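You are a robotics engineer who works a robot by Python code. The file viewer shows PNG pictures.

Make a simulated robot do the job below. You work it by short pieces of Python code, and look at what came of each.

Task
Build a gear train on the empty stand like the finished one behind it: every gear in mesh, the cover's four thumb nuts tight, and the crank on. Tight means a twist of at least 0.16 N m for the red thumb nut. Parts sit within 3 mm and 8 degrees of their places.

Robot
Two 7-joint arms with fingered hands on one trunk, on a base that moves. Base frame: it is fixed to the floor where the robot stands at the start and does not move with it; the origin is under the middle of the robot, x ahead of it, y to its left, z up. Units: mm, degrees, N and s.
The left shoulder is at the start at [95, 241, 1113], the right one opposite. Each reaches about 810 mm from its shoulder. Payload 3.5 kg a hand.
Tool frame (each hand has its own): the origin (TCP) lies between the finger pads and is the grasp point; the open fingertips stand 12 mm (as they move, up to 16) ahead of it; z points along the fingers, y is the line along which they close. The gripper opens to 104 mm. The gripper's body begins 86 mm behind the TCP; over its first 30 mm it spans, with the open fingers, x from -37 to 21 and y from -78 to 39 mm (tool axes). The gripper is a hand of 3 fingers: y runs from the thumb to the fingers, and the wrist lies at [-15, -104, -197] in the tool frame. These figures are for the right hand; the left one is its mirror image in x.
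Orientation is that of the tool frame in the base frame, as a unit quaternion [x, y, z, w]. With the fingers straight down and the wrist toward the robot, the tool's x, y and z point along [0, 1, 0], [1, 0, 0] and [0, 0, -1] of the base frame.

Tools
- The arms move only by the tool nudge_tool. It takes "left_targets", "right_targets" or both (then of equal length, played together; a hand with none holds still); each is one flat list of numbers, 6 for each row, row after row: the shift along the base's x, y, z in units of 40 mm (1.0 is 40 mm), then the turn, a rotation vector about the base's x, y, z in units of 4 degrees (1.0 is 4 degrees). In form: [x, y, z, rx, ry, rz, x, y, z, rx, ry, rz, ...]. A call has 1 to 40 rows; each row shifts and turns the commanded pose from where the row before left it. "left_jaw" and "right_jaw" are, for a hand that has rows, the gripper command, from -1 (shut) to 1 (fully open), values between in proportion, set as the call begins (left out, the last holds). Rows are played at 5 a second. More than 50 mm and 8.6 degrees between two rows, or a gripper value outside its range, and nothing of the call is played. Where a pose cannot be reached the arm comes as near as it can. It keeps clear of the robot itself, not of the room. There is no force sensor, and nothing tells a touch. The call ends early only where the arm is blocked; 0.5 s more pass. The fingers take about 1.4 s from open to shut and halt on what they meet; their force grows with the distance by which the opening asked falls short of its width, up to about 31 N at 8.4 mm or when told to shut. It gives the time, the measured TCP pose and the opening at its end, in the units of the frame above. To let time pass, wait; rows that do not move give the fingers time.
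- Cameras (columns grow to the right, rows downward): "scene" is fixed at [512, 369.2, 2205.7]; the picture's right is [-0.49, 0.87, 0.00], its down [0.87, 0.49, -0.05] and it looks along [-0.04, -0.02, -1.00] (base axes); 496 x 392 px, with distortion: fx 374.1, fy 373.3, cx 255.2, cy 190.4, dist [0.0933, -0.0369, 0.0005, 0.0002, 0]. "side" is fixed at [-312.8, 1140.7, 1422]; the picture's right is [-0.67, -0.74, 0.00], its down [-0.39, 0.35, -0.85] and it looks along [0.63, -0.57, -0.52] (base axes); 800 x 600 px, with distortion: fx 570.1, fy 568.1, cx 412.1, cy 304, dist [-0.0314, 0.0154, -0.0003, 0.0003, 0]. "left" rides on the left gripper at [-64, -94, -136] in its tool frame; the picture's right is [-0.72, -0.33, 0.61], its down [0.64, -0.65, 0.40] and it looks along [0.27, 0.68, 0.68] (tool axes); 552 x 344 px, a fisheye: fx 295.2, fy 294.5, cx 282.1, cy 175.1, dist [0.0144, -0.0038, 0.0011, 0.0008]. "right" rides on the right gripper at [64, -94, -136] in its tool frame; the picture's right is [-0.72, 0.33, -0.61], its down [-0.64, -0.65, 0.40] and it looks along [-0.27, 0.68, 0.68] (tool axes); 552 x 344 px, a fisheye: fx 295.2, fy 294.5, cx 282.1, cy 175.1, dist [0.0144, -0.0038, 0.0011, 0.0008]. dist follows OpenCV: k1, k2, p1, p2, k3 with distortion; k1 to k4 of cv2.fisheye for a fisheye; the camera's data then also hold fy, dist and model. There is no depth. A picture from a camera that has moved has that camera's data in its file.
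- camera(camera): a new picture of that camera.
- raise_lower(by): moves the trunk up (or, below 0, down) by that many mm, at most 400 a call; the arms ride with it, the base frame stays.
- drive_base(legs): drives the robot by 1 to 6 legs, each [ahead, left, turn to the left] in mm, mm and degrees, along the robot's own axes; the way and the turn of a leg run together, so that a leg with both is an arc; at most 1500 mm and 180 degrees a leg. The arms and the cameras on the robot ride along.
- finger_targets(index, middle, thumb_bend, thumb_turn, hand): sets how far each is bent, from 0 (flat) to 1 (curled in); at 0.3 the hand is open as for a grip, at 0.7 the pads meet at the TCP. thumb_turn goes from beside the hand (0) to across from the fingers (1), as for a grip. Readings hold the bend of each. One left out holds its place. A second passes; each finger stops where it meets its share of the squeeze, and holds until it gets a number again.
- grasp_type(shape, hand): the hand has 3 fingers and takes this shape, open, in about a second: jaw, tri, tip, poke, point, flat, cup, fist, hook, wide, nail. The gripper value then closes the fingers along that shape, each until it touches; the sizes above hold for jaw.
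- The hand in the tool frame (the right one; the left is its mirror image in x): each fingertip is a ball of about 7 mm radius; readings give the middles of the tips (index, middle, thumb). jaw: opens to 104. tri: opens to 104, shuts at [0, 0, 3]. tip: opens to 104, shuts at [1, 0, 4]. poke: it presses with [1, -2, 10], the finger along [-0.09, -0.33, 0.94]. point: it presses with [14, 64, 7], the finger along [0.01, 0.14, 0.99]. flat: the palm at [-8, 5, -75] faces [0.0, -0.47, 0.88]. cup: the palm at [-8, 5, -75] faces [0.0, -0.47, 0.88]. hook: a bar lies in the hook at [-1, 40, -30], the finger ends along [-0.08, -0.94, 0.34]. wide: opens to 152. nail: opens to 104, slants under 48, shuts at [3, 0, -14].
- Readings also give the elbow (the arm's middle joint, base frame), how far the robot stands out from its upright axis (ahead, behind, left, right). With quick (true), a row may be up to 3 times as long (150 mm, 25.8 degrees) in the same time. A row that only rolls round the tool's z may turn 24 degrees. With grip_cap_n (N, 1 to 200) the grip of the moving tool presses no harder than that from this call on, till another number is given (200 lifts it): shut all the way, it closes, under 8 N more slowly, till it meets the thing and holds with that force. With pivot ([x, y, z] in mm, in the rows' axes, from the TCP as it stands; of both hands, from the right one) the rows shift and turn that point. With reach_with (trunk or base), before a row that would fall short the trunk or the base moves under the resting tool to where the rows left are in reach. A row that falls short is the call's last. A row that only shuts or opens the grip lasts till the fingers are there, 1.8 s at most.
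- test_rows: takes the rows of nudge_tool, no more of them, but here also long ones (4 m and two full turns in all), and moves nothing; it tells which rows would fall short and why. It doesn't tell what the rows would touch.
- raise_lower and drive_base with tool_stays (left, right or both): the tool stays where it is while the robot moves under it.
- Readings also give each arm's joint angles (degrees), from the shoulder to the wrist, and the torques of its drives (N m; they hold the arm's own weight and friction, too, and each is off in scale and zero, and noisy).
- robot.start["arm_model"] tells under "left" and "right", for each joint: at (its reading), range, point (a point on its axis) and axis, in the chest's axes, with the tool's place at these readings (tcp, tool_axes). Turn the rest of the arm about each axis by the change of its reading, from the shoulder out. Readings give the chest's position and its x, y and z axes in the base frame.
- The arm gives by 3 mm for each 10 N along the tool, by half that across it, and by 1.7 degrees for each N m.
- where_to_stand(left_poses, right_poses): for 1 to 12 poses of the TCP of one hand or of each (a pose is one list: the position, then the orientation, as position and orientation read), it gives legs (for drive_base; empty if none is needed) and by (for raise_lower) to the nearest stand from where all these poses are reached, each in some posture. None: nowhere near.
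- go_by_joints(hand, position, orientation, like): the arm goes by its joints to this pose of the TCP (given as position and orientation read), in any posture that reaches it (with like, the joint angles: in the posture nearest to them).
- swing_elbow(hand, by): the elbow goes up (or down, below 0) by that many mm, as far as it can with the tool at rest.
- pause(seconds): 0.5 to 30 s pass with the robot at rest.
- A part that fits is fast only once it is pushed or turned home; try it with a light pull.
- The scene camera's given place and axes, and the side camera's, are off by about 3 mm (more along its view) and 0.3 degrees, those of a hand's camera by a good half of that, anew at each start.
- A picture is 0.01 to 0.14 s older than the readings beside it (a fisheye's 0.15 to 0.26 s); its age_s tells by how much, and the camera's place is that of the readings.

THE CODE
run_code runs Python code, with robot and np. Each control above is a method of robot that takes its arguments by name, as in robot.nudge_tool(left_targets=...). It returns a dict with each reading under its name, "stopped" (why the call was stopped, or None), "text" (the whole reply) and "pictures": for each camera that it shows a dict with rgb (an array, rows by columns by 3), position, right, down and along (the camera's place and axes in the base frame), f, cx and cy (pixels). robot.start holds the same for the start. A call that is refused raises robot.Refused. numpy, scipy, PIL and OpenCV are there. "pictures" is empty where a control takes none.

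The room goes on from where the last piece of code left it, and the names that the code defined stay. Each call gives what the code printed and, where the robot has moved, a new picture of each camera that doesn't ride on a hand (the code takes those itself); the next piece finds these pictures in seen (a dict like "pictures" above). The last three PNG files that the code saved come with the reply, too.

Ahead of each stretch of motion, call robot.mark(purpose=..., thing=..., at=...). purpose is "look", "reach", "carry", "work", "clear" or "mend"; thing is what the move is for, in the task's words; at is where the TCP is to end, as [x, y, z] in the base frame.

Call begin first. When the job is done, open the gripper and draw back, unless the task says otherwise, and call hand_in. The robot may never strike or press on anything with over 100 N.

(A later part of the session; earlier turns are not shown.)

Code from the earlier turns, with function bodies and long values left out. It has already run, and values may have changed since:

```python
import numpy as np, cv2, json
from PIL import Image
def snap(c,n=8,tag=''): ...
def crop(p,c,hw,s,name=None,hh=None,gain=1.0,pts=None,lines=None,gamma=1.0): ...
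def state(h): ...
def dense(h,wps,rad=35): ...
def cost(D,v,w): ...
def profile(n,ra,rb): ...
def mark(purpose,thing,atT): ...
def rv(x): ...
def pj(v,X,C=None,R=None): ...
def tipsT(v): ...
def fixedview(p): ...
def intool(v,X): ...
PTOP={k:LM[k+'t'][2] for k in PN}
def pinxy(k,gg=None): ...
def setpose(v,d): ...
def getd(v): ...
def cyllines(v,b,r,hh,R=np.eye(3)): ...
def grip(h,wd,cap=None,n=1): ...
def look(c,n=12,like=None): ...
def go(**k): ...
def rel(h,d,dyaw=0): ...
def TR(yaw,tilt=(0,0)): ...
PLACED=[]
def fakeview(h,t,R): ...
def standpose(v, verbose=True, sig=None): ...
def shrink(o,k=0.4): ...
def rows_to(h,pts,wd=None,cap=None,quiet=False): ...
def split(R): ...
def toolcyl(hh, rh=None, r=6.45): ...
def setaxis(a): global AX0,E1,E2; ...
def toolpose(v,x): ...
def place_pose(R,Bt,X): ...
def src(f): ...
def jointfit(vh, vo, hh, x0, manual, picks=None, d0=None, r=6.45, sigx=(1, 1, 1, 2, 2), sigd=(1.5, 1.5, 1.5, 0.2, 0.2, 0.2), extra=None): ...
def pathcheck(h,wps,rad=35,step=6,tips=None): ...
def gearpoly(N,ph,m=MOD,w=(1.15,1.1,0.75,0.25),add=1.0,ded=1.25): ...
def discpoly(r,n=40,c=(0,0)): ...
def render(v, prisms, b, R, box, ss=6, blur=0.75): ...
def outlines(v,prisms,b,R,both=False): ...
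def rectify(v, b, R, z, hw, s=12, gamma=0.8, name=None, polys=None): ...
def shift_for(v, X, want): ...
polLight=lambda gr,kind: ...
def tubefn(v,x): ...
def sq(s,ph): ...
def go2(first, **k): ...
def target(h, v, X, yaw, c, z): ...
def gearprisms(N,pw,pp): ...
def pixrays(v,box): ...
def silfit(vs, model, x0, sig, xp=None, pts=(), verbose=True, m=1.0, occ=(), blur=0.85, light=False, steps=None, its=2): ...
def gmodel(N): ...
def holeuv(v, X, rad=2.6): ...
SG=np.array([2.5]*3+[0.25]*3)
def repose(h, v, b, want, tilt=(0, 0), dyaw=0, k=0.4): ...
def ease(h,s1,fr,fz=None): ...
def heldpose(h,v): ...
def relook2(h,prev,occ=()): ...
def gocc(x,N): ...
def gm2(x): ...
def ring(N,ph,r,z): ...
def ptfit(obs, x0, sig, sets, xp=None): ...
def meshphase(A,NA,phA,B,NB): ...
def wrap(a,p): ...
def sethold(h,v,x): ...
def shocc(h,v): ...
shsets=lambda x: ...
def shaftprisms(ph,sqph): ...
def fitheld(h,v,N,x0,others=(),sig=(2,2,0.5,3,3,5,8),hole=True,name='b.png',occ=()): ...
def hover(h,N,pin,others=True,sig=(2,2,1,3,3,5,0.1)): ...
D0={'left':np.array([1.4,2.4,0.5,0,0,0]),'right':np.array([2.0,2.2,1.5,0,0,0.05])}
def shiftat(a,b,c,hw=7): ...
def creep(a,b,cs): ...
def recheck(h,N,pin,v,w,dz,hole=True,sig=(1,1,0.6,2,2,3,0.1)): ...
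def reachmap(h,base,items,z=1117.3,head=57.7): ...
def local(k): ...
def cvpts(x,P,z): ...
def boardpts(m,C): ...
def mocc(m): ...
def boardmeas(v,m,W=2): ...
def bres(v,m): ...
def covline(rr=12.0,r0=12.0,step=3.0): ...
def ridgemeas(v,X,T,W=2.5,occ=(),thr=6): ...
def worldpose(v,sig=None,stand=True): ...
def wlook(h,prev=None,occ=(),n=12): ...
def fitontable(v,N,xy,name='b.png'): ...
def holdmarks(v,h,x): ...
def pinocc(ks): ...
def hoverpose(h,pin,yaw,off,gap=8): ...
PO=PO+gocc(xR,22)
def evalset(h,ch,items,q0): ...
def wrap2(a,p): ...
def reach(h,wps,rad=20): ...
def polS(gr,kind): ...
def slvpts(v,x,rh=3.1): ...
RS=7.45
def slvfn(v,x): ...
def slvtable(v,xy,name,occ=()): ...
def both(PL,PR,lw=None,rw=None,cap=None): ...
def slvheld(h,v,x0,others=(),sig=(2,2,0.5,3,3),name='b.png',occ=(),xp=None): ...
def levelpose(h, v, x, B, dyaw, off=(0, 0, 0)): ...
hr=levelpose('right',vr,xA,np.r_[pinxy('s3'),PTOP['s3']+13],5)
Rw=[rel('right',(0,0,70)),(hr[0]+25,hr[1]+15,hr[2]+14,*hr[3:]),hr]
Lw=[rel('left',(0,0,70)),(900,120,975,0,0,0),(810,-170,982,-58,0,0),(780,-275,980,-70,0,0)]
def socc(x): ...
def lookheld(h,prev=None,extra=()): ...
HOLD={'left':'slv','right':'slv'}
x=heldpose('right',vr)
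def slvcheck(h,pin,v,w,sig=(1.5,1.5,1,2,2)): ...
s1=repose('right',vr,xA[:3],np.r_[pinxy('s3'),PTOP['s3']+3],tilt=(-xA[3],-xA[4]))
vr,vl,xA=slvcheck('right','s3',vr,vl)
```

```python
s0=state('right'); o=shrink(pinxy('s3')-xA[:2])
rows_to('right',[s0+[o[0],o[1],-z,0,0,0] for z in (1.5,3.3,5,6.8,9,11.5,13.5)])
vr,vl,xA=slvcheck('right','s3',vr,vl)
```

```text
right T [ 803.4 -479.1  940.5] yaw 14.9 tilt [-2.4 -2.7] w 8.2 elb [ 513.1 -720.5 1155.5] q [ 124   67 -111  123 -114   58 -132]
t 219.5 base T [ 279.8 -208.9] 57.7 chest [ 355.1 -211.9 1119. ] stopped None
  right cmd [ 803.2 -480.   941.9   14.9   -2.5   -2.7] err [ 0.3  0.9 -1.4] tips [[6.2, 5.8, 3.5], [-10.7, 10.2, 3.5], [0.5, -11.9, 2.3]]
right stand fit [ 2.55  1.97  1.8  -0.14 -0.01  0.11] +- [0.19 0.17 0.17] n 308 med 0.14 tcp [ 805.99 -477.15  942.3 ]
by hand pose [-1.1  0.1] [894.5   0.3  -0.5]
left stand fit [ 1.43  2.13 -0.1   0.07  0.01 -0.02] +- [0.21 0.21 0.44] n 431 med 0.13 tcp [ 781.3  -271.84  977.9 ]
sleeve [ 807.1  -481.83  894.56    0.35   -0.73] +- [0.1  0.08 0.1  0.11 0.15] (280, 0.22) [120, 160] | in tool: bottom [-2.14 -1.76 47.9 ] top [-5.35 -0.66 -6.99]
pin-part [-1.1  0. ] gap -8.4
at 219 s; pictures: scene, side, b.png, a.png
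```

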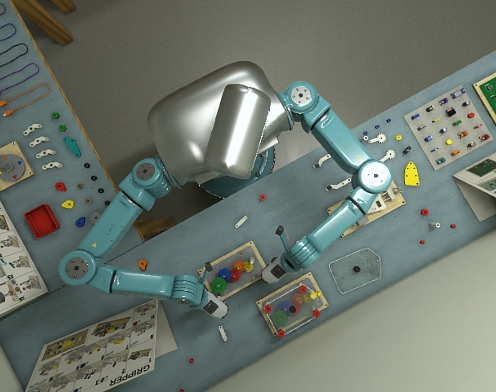

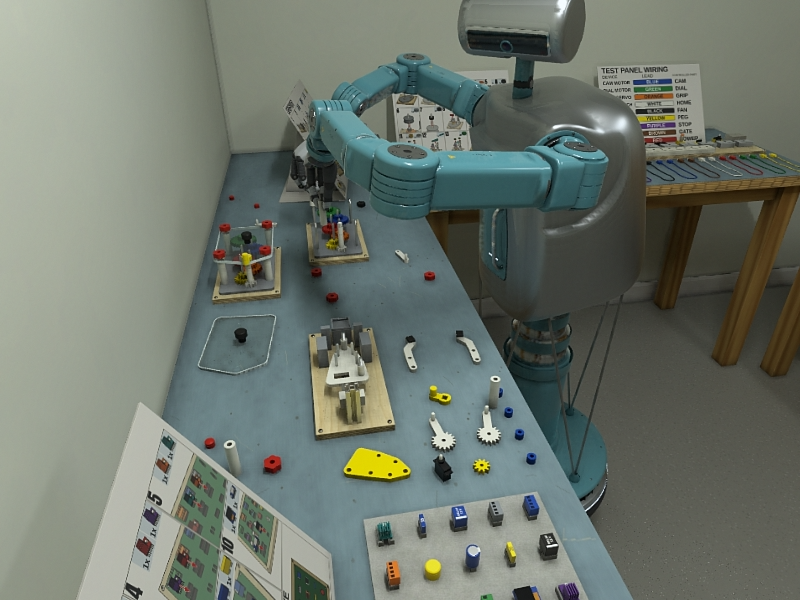

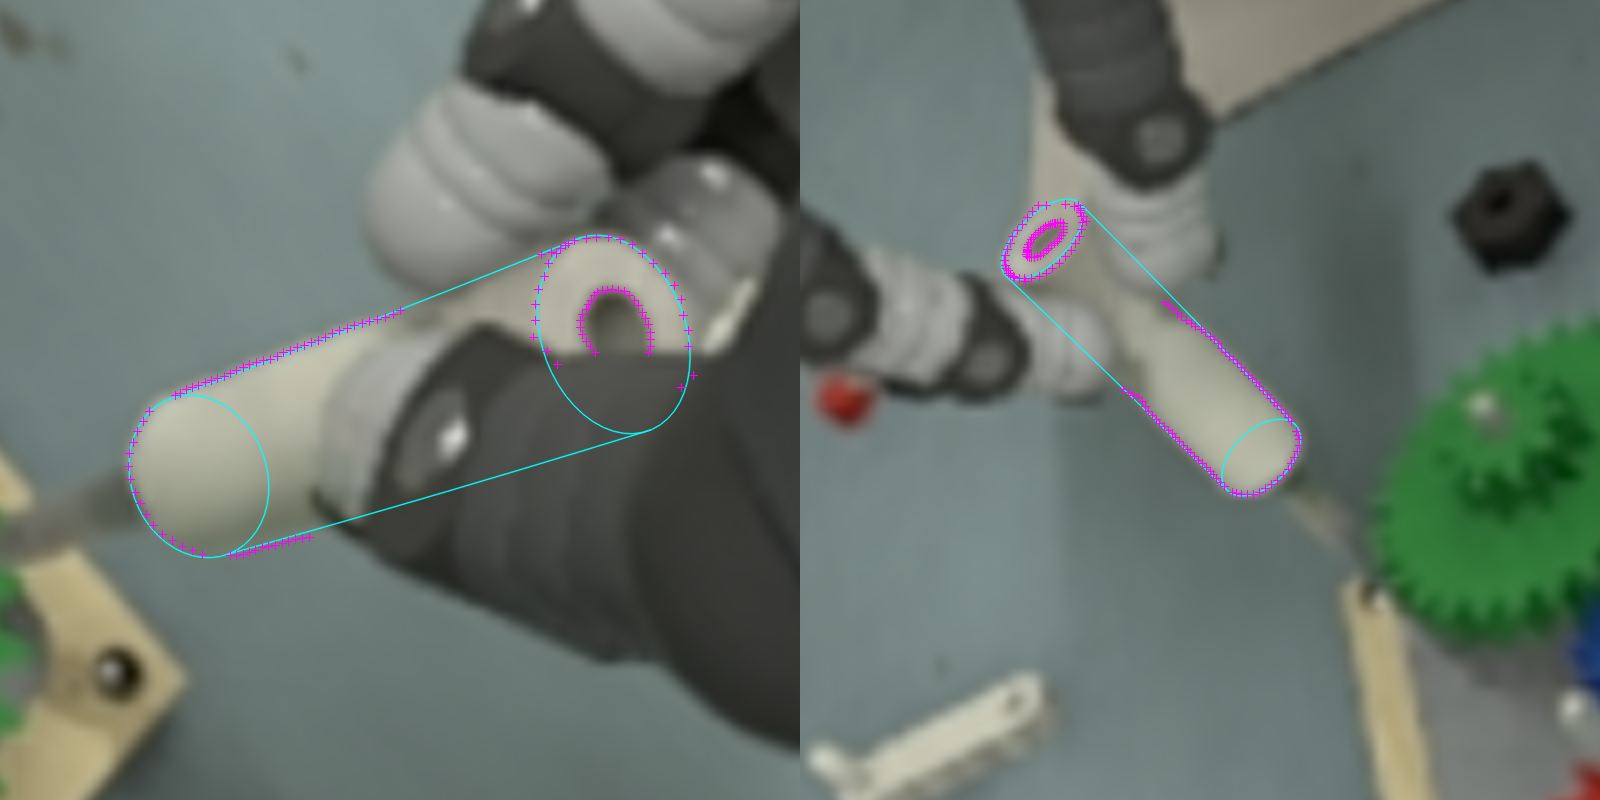

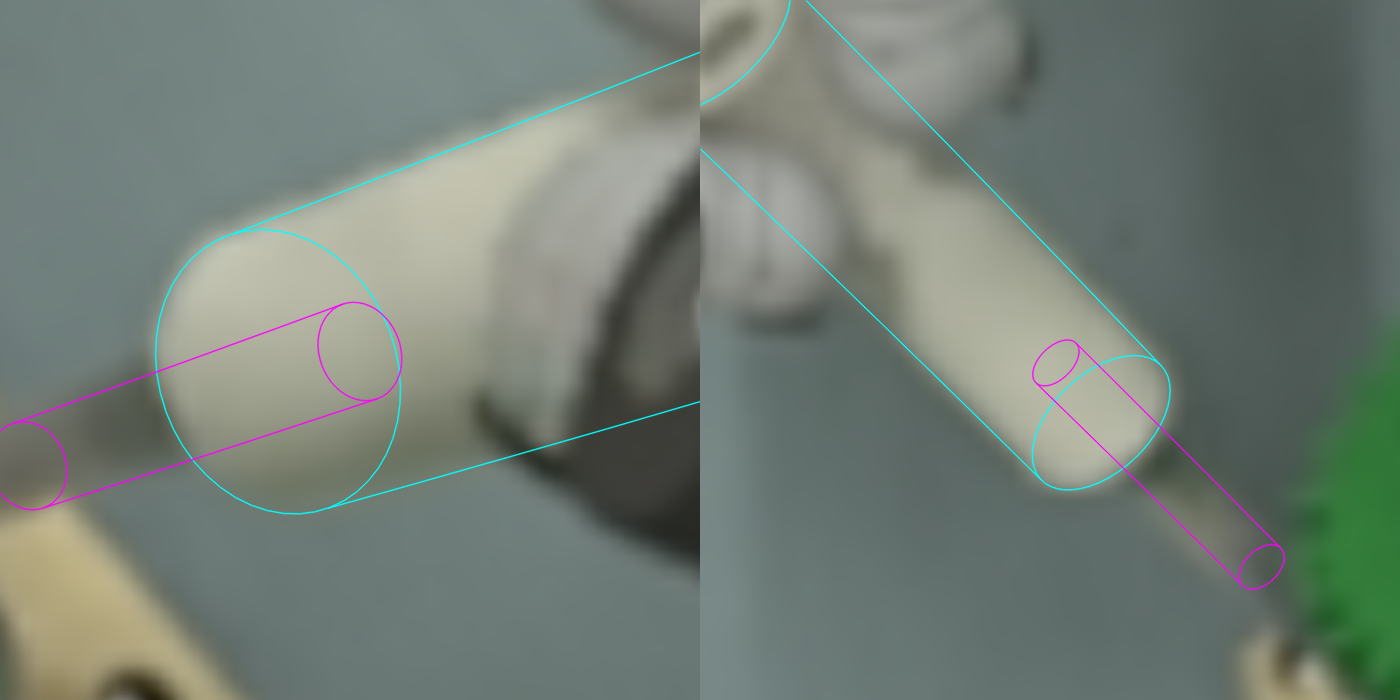

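```python
s0=state('right')
rows_to('right',[s0+[-0.6*min(1,z/10),0,-z,0,0,0] for z in (3,9,17,26,34,41,45,46.8)])
vr,vl,xA=slvcheck('right','s3',vr,vl); print(np.round(tipsT(vr),1))
```

```text
right T [ 804.7 -479.6  894.4] yaw 14.9 tilt [-2.4 -2.7] w 7.1 elb [ 516.2 -719.6 1139.4] q [ 117   67 -113  123 -123   54 -127]
t 221.2 base T [ 279.8 -208.9] 57.7 chest [ 355.1 -211.8 1119. ] stopped None
  right cmd [ 802.6 -480.   895.1   14.9   -2.5   -2.7] err [ 2.1  0.4 -0.7] tips [[6.2, 5.8, 3.5], [-10.7, 10.2, 3.5], [0.5, -11.9, 2.3]]
right stand fit [ 0.82  2.53  2.2   0.03 -0.07  0.17] +- [0.15 0.11 0.18] n 248 med 0.17 tcp [ 805.52 -477.09  896.6 ]
by hand pose [-0.7 -0.2] [848.8   0.5  -0.8]
left stand fit [ 1.33  2.16  0.04  0.07 -0.01 -0.03] +- [0.22 0.22 0.44] n 419 med 0.13 tcp [ 781.28 -271.75  977.94]
sleeve [ 807.43 -481.53  848.92    0.64   -1.39] +- [0.24 0.13 0.12 0.17 0.28] (212, 0.2) [83, 129] | in tool: bottom [-2.24 -1.02 47.86] top [-5.41 -0.49 -7.05]
pin-part [-1.4 -0.3] gap -54.0
[[ 809.7 -469.8  893. ]
 [ 818.3 -484.9  894. ]
 [ 794.  -479.8  893.9]]
at 221 s; pictures: scene, side, b.png, a.png
```

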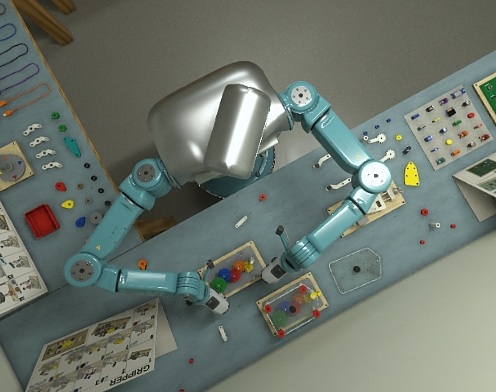

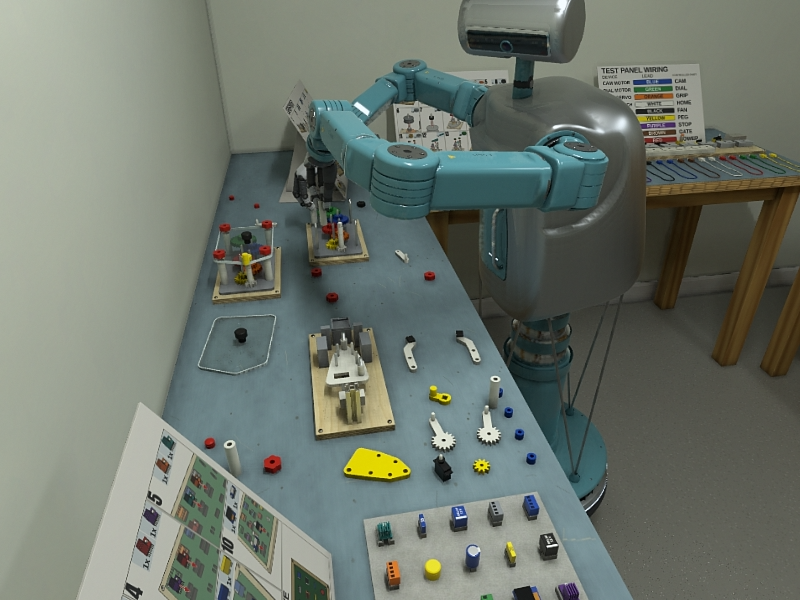

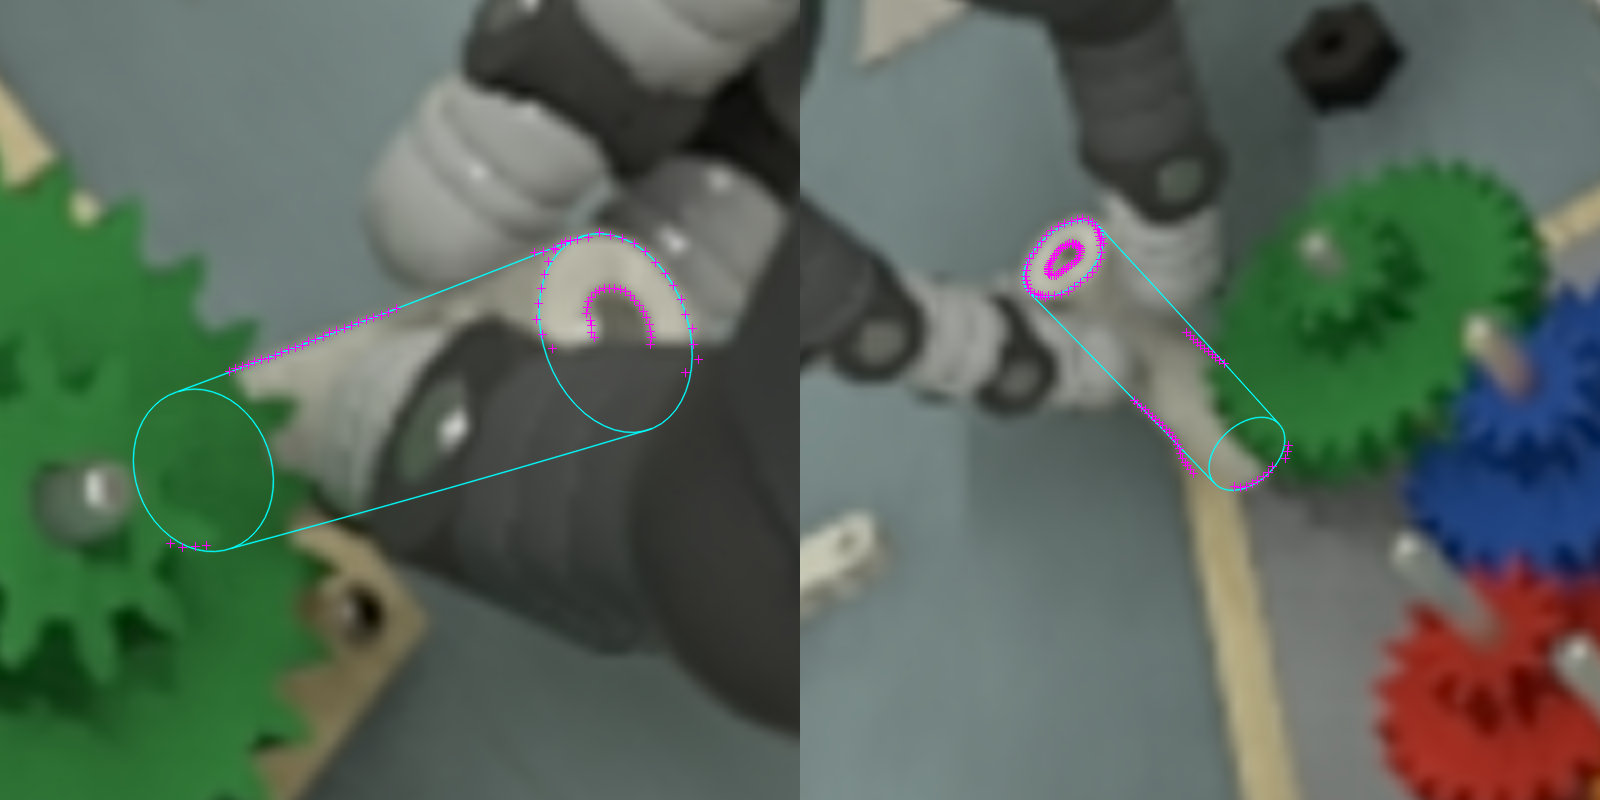

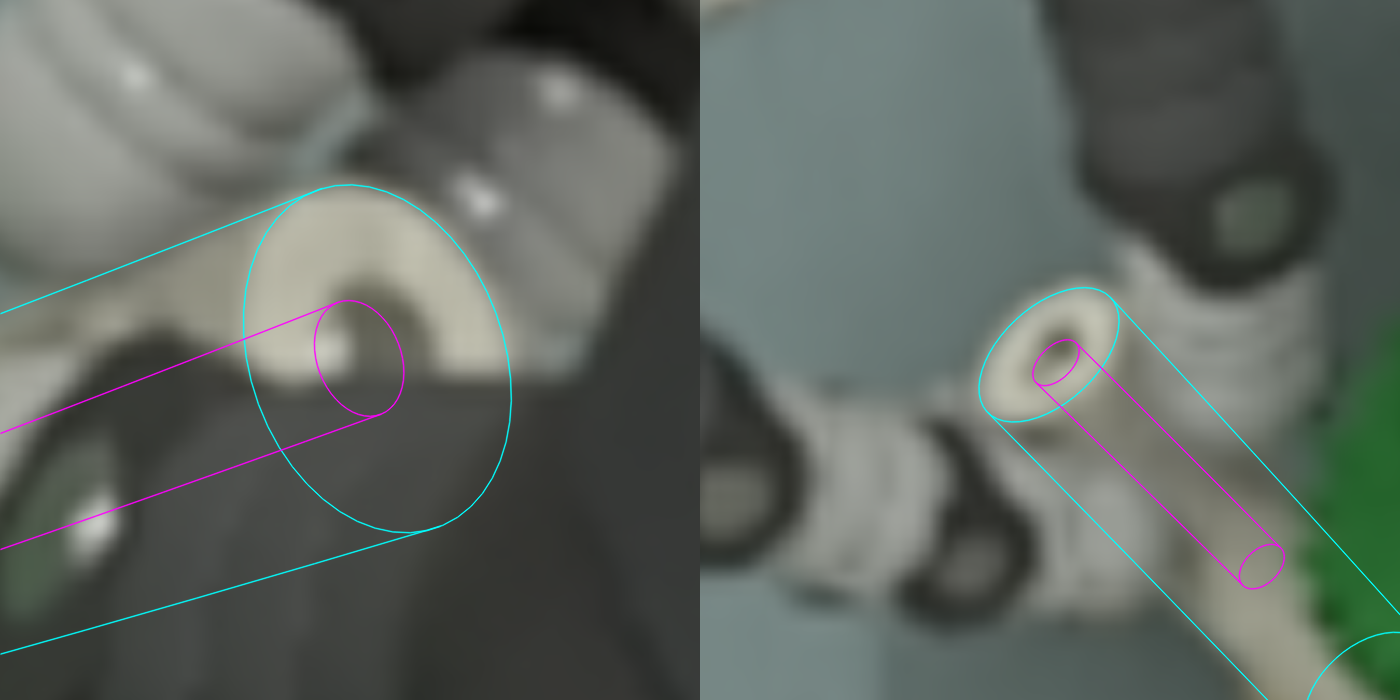

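```python
mark('clear','white sleeve',(743,-619,951))
grip('right',23); HOLD['right']=None
def addsleeve(k): PO.append((np.r_[pinxy(k),840],np.r_[pinxy(k),890],RS+0.8)); PLACED.append((np.r_[pinxy(k),838],np.r_[pinxy(k),887],RS,k))
addsleeve('s3')
xD=slvheld('left',vl,heldpose('left',vl),sig=(2,2,0.7,3,3))
hl=levelpose('left',vl,xD,np.r_[pinxy('s4'),PTOP['s4']+13],0); print(hl)
Rw=[rel('right',(0,0,48)),(770,-570,951,11,0,0),(743,-619,951,9,0,0)]
Lw=[(hl[0]+8,hl[1]+25,hl[2]+14,*hl[3:]),hl]
go(L=Lw,R=Rw,rad=15,test=True)
```

```text
right T [ 802.9 -481.   893.9] yaw 14.9 tilt [-2.6 -2.9] w 24.1 elb [ 516.2 -719.6 1139.4] q [ 117   67 -113  123 -123   54 -127]
t 222.4 base T [ 279.8 -208.9] 57.7 chest [ 355.  -211.9 1119.1] stopped None
tips [[5.9, 18.9, 4.6], [-11.1, 19.1, 4.4], [-0.6, -20.4, 2.8]] bend [0.61, 0.61, 0.59, 1.0]
sleeve [ 784.96 -268.96  931.46    1.25    0.56] +- [0.3  0.21 0.59 0.21 0.23] (107, 0.14) [107] | in tool: bottom [ 4.32 -1.37 46.49] top [ 4.52 -0.05 -8.49]
[ 709.4 -488.5  964.5  -70.    -1.3   -0.6]
8 rows: every row is in reach
left fingertips at the last pose, as now bent (base frame): [[792.0, 333.0, 961.0], [802.0, 347.0, 960.0], [784.0, 339.0, 960.0]]
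right fingertips at the last pose, as now bent (base frame): [[923.0, 317.0, 946.0], [938.0, 310.0, 946.0], [912.0, 278.0, 947.0]]
at 223 s; pictures: scene, side, b.png
```

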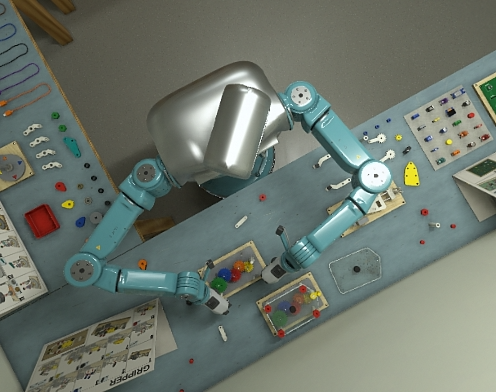

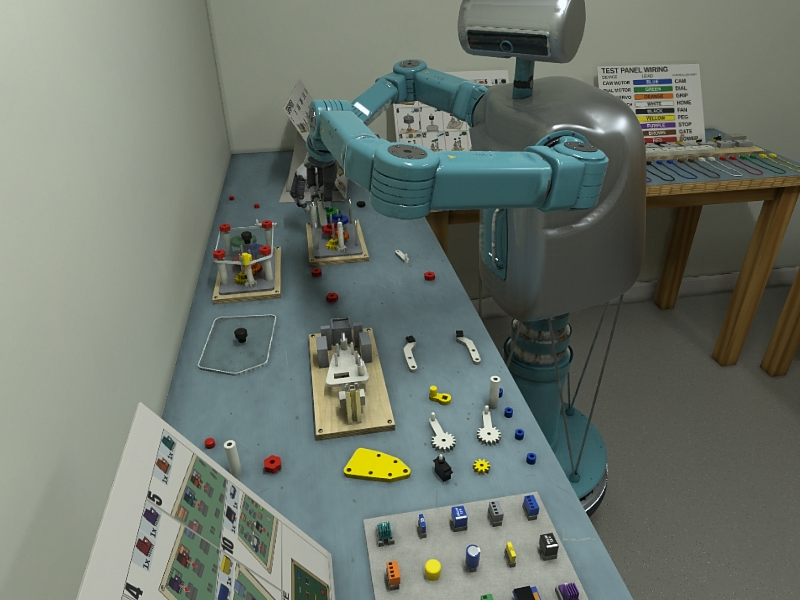

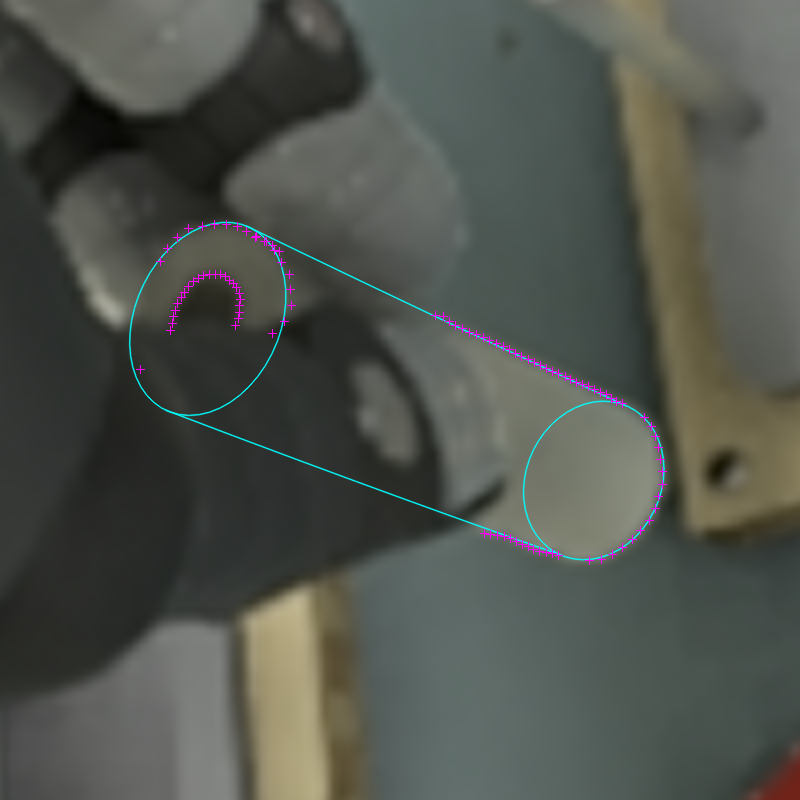

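```python
def plan(h,wps,rad=25,v=42,w=8,ra=2,rb=2.5,nmin=1):
    D=dense(h,wps,rad); C=cost(D,v,w); n=nmin
    while profile(n,ra,rb)[-1]<C[-1]: n+=1
    pf=profile(n,ra,rb); pf=pf/pf[-1]; return np.array([np.interp(pf[1:]*C[-1],C,D[:,i]) for i in range(6)]).T
def stag(PL,PR,dl=0,dr=0,**k):
    PL=np.r_[np.tile(state('left'),(dl,1)),PL]; PR=np.r_[np.tile(state('right'),(dr,1)),PR]; n=max(len(PL),len(PR))
    pad=lambda P:np.r_[P,np.repeat(P[-1:],n-len(P),0)]
    return both(pad(PL),pad(PR),**k)
mark('carry','white sleeve',np.r_[pinxy('s4'),887])
stag(plan('left',Lw,rad=15,v=36,ra=3,rb=3),plan('right',Rw,rad=15),dl=3)
vl,vr,xD=slvcheck('left','s4',None,dict(cam='right',t=D0['right'][:3],t0=np.zeros(3),Rt=np.eye(3),Rt0=np.eye(3)),sig=(2,2,1,3,3))
```

```text
left T [ 709.9 -486.3  962.6] yaw -70.0 tilt [-1.1 -0.2] w 4.6 elb [ 644.4 -105.1 1145.4] q [109 -20 -89  67  84 -55  21]
right T [ 742.6 -619.4  950.3] yaw 9.2 tilt [-0.3  0.1] w 22.1 elb [ 387.2 -755.4 1108.1] q [ 129   93 -109  121 -100   63 -159]
t 225.9 base T [ 279.8 -208.9] 57.7 chest [ 355.  -211.9 1119. ] stopped None
  left cmd [ 709.4 -488.5  964.5  -70.    -1.3   -0.6] err [ 0.5  2.2 -1.9] tips [[-6.2, 2.5, 0.7], [11.5, 8.9, 4.8], [-1.8, -5.1, 2.4]]
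  right cmd [ 743. -619.  951.    9.    0.    0.] err [-0.4 -0.4 -0.7] tips [[5.9, 18.9, 4.6], [-11.1, 19.1, 4.4], [-0.5, -19.9, 3.0]]
left stand fit [ 1.83  2.14 -0.22  0.05  0.01  0.  ] +- [0.36 0.33 0.7 ] n 118 med 0.07 tcp [ 711.74 -484.17  962.38]
by hand pose [-0.7 -1.2] [915.9   0.2   0.4]
right stand fit [ 3.42  2.15 -0.81  0.21  0.11  0.02] +- [0.27 0.2  0.75] n 198 med 0.12 tcp [ 745.97 -617.2   949.49]
sleeve [ 714.46 -485.37  915.4    -4.45    2.38] +- [0.08 0.07 0.14 0.2  0.15] (125, 0.3) [54, 71] | in tool: bottom [ 2.25  1.22 47.01] top [ 5.72 -1.04 -7.84]
pin-part [0.3 1.9] gap 12.5
at 226 s; pictures: scene, side, b.png, a.png
```

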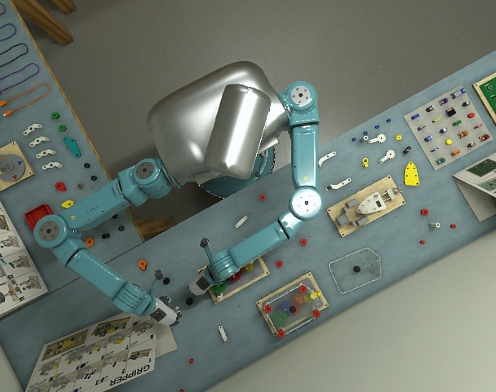

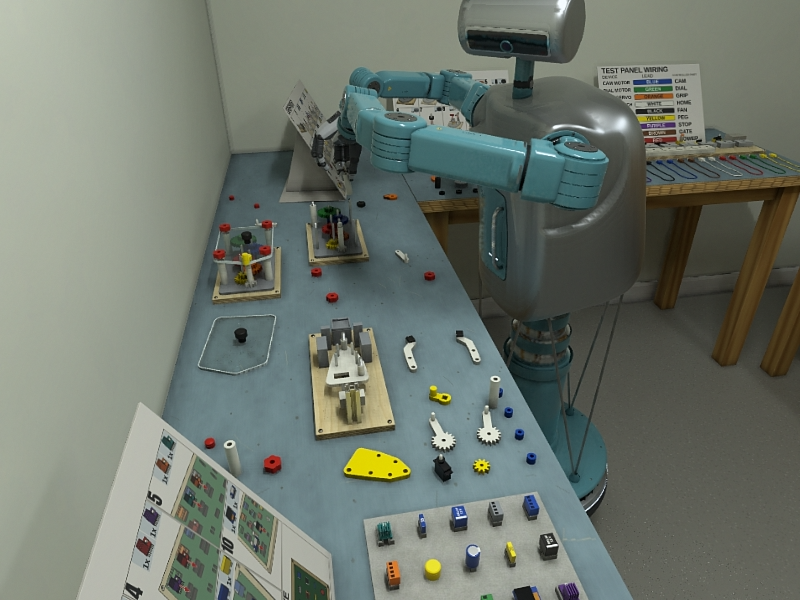

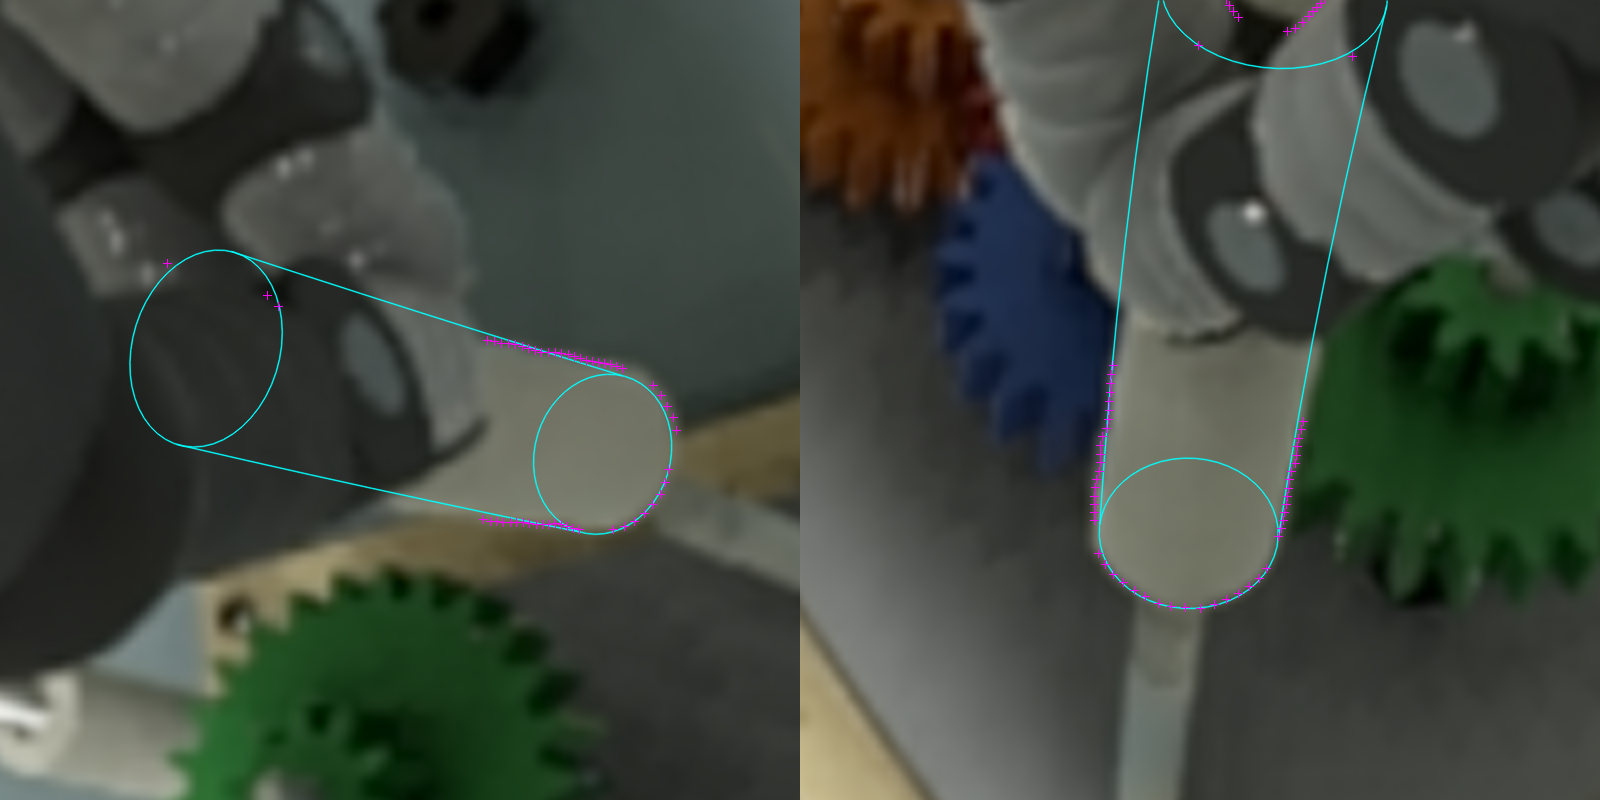

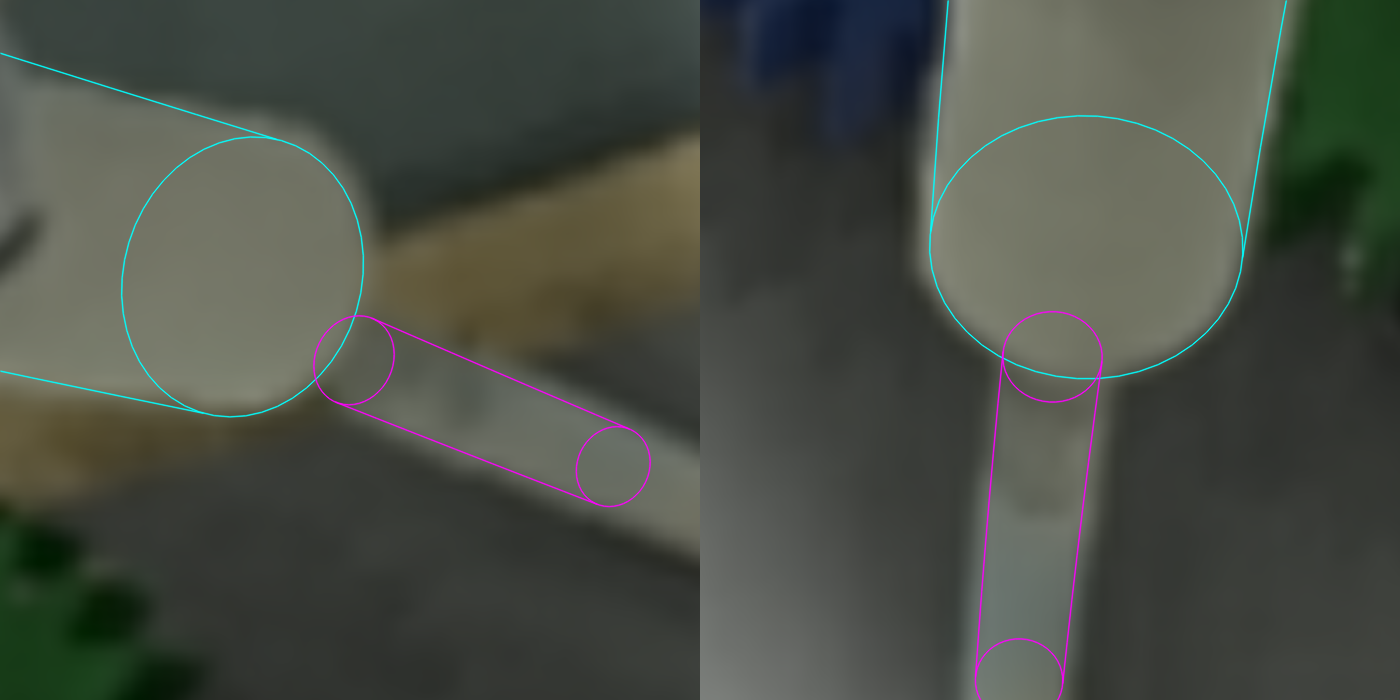

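```python
crop(vr['p'],pj(vr,np.r_[pinxy('s4'),940])[0],70,7,'a.png',gamma=0.6)
crop(vl['p'],pj(vl,np.r_[pinxy('s4'),940])[0],70,7,'b.png',gamma=0.6)
sd=fixedview(snap('side',12)); crop(sd['p'],pj(sd,np.r_[pinxy('s4'),940])[0],30,14,'c.png',gamma=0.6)
```

```text
a.png origin (12, 24) scale 7
b.png origin (237, 175) scale 7
c.png origin (318, 154) scale 14
at 226 s; pictures: a.png, b.png, c.png
```

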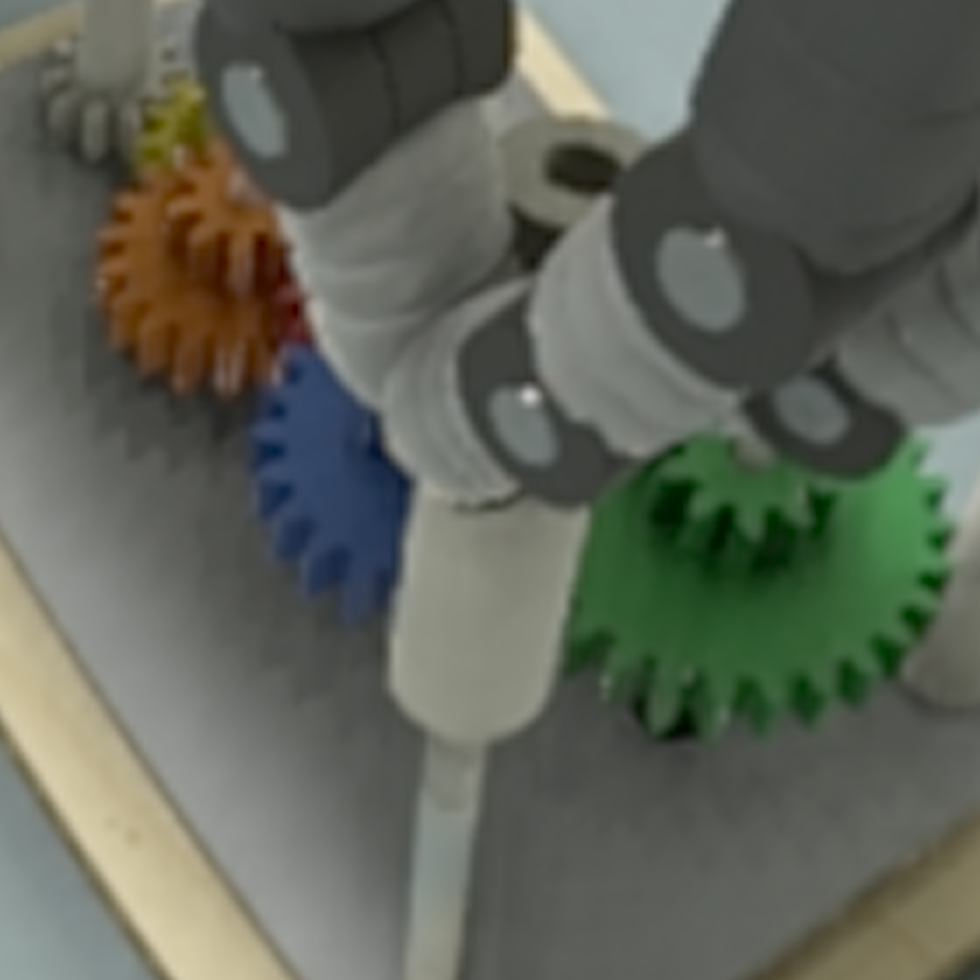

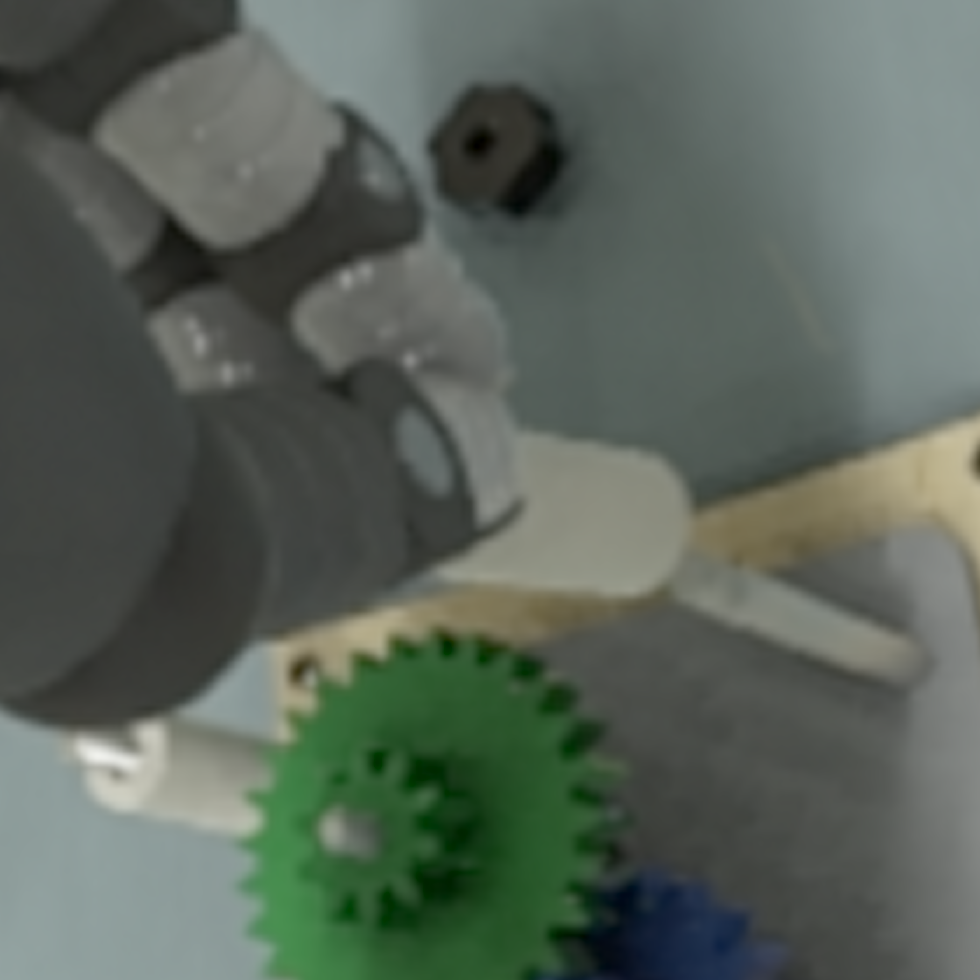

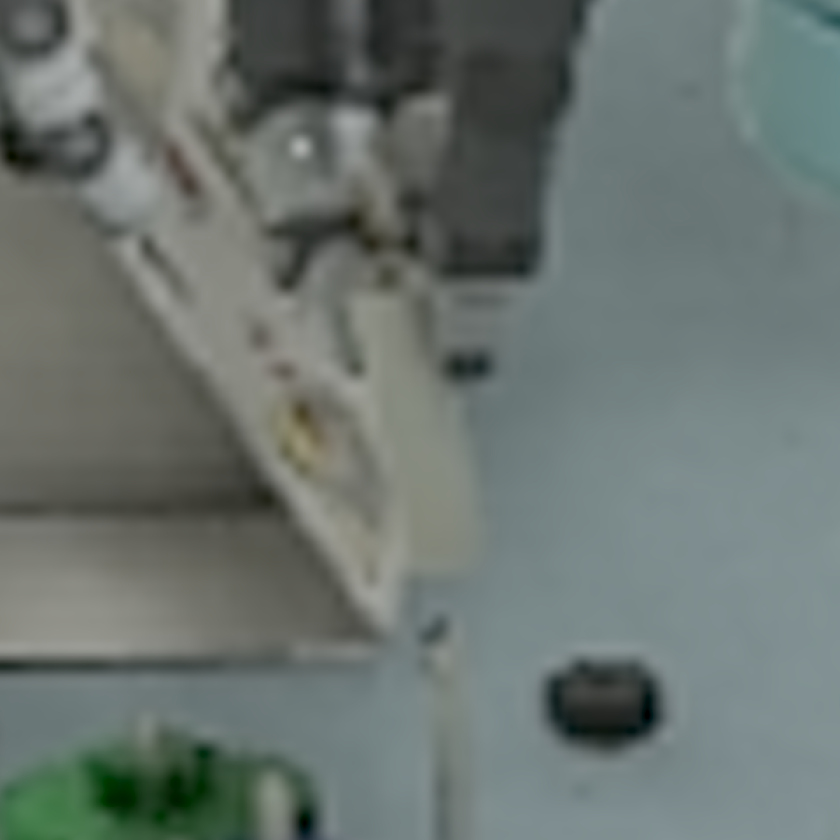

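```python
oa=(12,24); ob=(237,175)
obs=[(vr,oa,7,'hole',[(583,168)]*3),(vr,oa,7,'rimT',[(500,140),(530,121),(575,116),(620,125),(520,205),(560,226)]),
     (vr,oa,7,'side',[(410,500),(402,570),(391,660),(588,520),(572,600),(556,680)]),(vr,oa,7,'rimB',[(410,718),(450,741),(500,740),(535,718)]),
     (vl,ob,7,'side',[(530,433),(590,442),(640,452),(460,581),(540,587),(610,596)]),(vl,ob,7,'rimB',[(680,478),(695,520),(685,560),(655,592)])]
sets=lambda x:{'hole':np.array([[0,0,55.]]),'rimT':(RS,55),'rimB':(RS,0),'side':(RS,0,55)}
x0=ptfit(obs,np.r_[714.5,-485.4,915.4,-5,8],[3,3,3,15,15],sets)
xD=slvheld('left',vl,x0,others=[vr],sig=(1,1,1,1.5,1.5))
R=rv([xD[3],xD[4],0]); T_=tipsT(vl); d=T_-xD[:3]; zz=d@R[:,2]; rad=d-np.outer(zz,R[:,2]); print('height on sleeve',zz,'dist',np.linalg.norm(rad,axis=1),'bearing',np.degrees(np.arctan2(rad[:,1],rad[:,0])))
```

```text
fit [ 713.49 -485.81  915.41   -7.      8.11] +- [0.15 0.12 0.2  0.31 0.27] res [ 0.2  0.4  0.2  0.4  0.2  0.4  0.6  0.3  0.2 -0.   0.3 -0.2  0.9  0.4 -0.  -0.5 -1.  -1.2  0.6  0.4  0.2 -0.  -0.4 -0.5 -0.2 -0.  -0.1  0.6 -0.2 -0.8 -0.7
 -0.7]
sleeve [ 713.47 -485.65  916.05   -6.4     7.58] +- [0.08 0.06 0.1  0.15 0.14] (154, 0.26) [53, 101] | in tool: bottom [ 1.22  1.16 46.36] top [ 9.99 -1.16 -7.89]
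height on sleeve [43.8 42.3 43.1] dist [15.  10.2 10.9] bearing [-147.7  -49.7  175.7]
at 226 s; pictures: b.png
```

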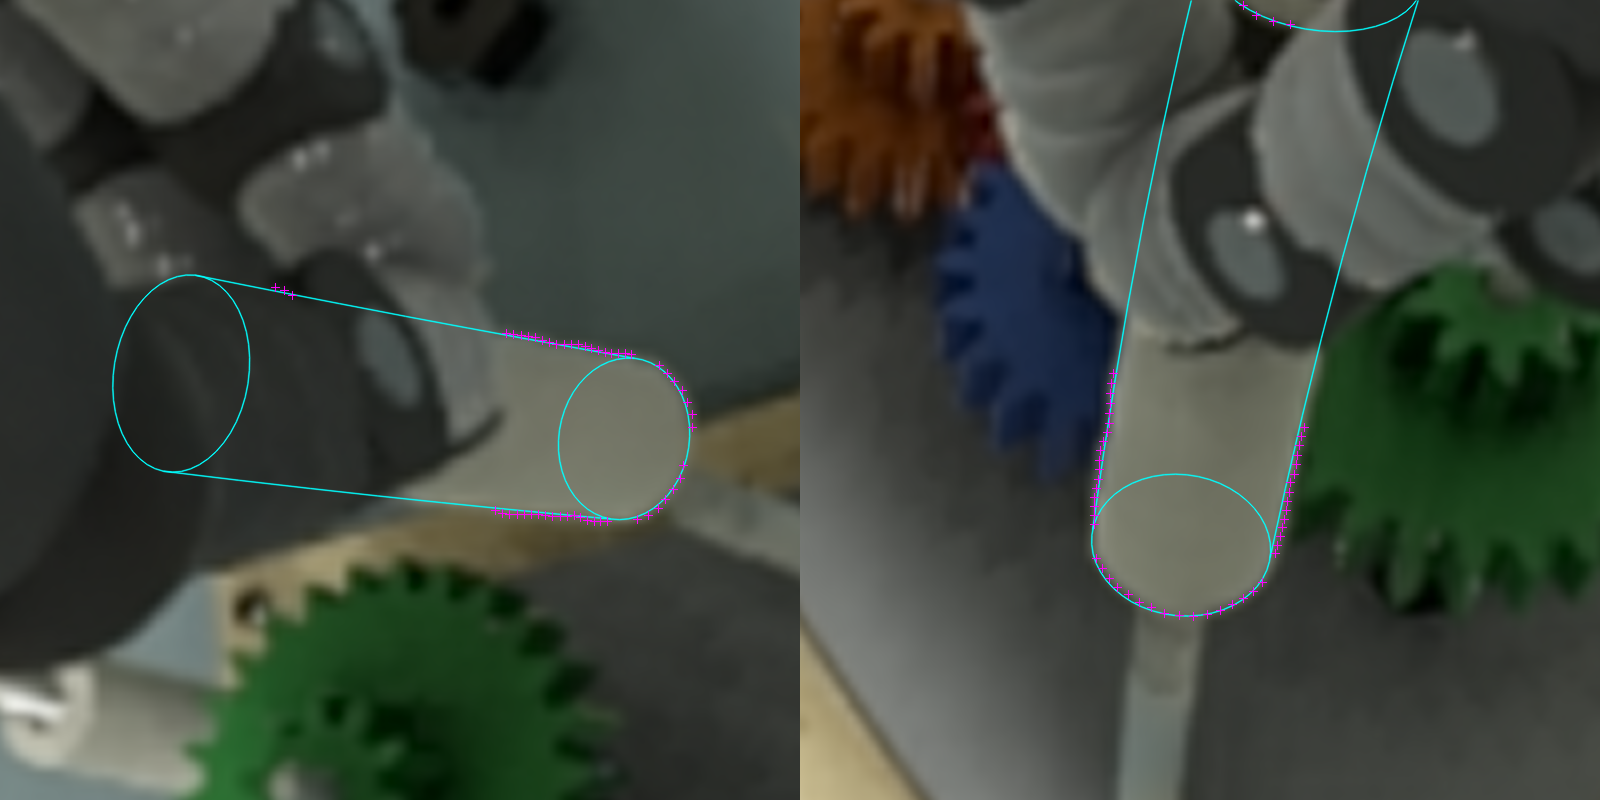

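```python
xD[2]=915.8; xD[3]=-6.6; xD[4]=7.8; sethold('left',vl,np.r_[xD,0])
for dy in (0,-8,-15,-22,8):
    s1=repose('left',vl,xD[:3],np.r_[pinxy('s4'),PTOP['s4']+3.5],tilt=(-xD[3],-xD[4]),dyaw=dy)
    print(dy,np.round(s1,1),reach('left',[s1,s1-[0,0,60,0,0,0]]))
```

```text
0 [ 704.2 -492.   954.3  -70.1    5.3   -8.4] left hand would fall short: row 3 (row 3: joint 2 at its end (1 is at the shoulder); short by 25.0 mm and 2.0 degrees; no clear posture reaches the last pose fr
-8 [ 703.8 -490.8  954.3  -78.1    4.1   -9. ] left hand would fall short: row 4 (row 4: joint 2 at its end (1 is at the shoulder); short by 12.0 mm and 0.0 degrees; the last pose is in reach with the trunk 
-15 [ 703.5 -489.8  954.3  -85.1    3.    -9.5] ok
-22 [ 703.4 -488.7  954.3  -92.1    1.8   -9.8] ok
8 [ 704.8 -493.   954.3  -62.1    6.5   -7.5] left hand would fall short: row 3 (row 3: joint 2 at its end (1 is at the shoulder); short by 28.0 mm and 4.0 degrees; no clear posture reaches the last pose fr
at 226 s; pictures: scene, side
```

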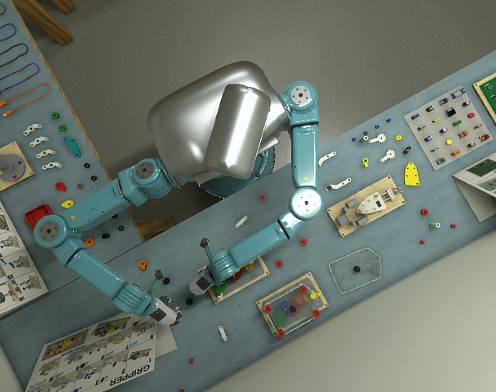

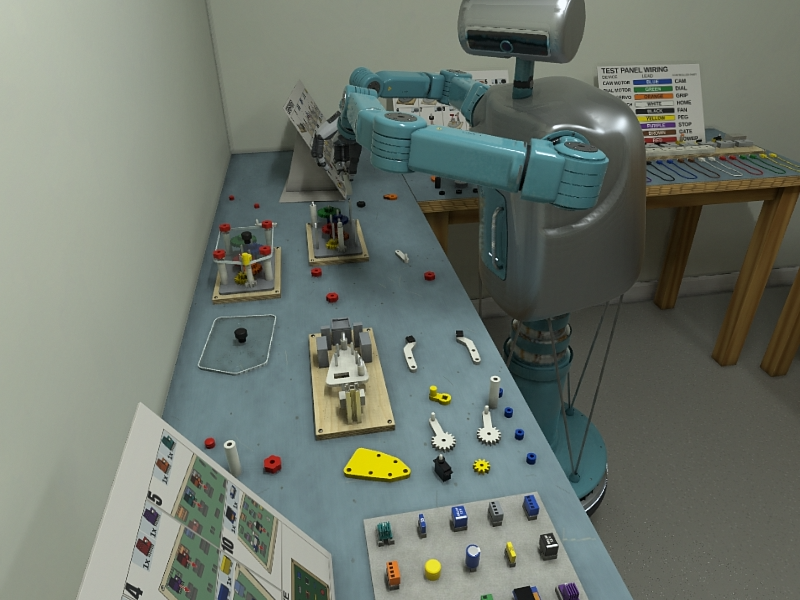

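```python
s1=repose('left',vl,xD[:3],np.r_[pinxy('s4'),PTOP['s4']+5],tilt=(-xD[3],-xD[4]),dyaw=-21,k=0)
rows_to('left',ease('left',s1,[0.14,0.42,0.72,0.93,1],[0.05,0.25,0.55,0.85,1]))
vl,vr,xD=slvcheck('left','s4',vl,vr,sig=(2,2,1,3,3))
```

```text
left T [ 704.9 -488.1  952.8] yaw -91.0 tilt [ 2.  -9.4] w 4.6 elb [ 639.3 -117.  1139.6] q [107 -23 -87  63  88 -58  -7]
t 227.2 base T [ 279.8 -208.9] 57.7 chest [ 355.1 -211.8 1119. ] stopped None
  left cmd [ 703.6 -488.5  955.8  -91.1    2.    -9.7] err [ 1.3  0.4 -3. ] tips [[-6.2, 2.5, 0.7], [11.5, 8.9, 4.8], [-1.8, -5.1, 2.4]]
left stand fit [-0.26  2.87  3.58 -0.37  0.04  0.87] +- [0.59 0.42 1.13] n 133 med 0.10 tcp [ 704.61 -485.2   956.38]
by hand pose [1.4 1.5] [910.6  -0.8   0.1]
right stand fit [ 3.29  2.01 -0.41  0.23  0.16 -0.  ] +- [0.35 0.24 0.83] n 162 med 0.10 tcp [ 745.85 -617.34  949.99]
sleeve [ 712.75 -484.64  911.37   -1.68   -0.97] +- [0.44 0.42 0.79 1.88 1.82] (55, 0.13) [55, 0] | in tool: bottom [ 0.74  0.8  45.73] top [ 8.71 -2.49 -8.59]
pin-part [2.1 1.2] gap 8.4
at 227 s; pictures: scene, side, b.png, a.png
```

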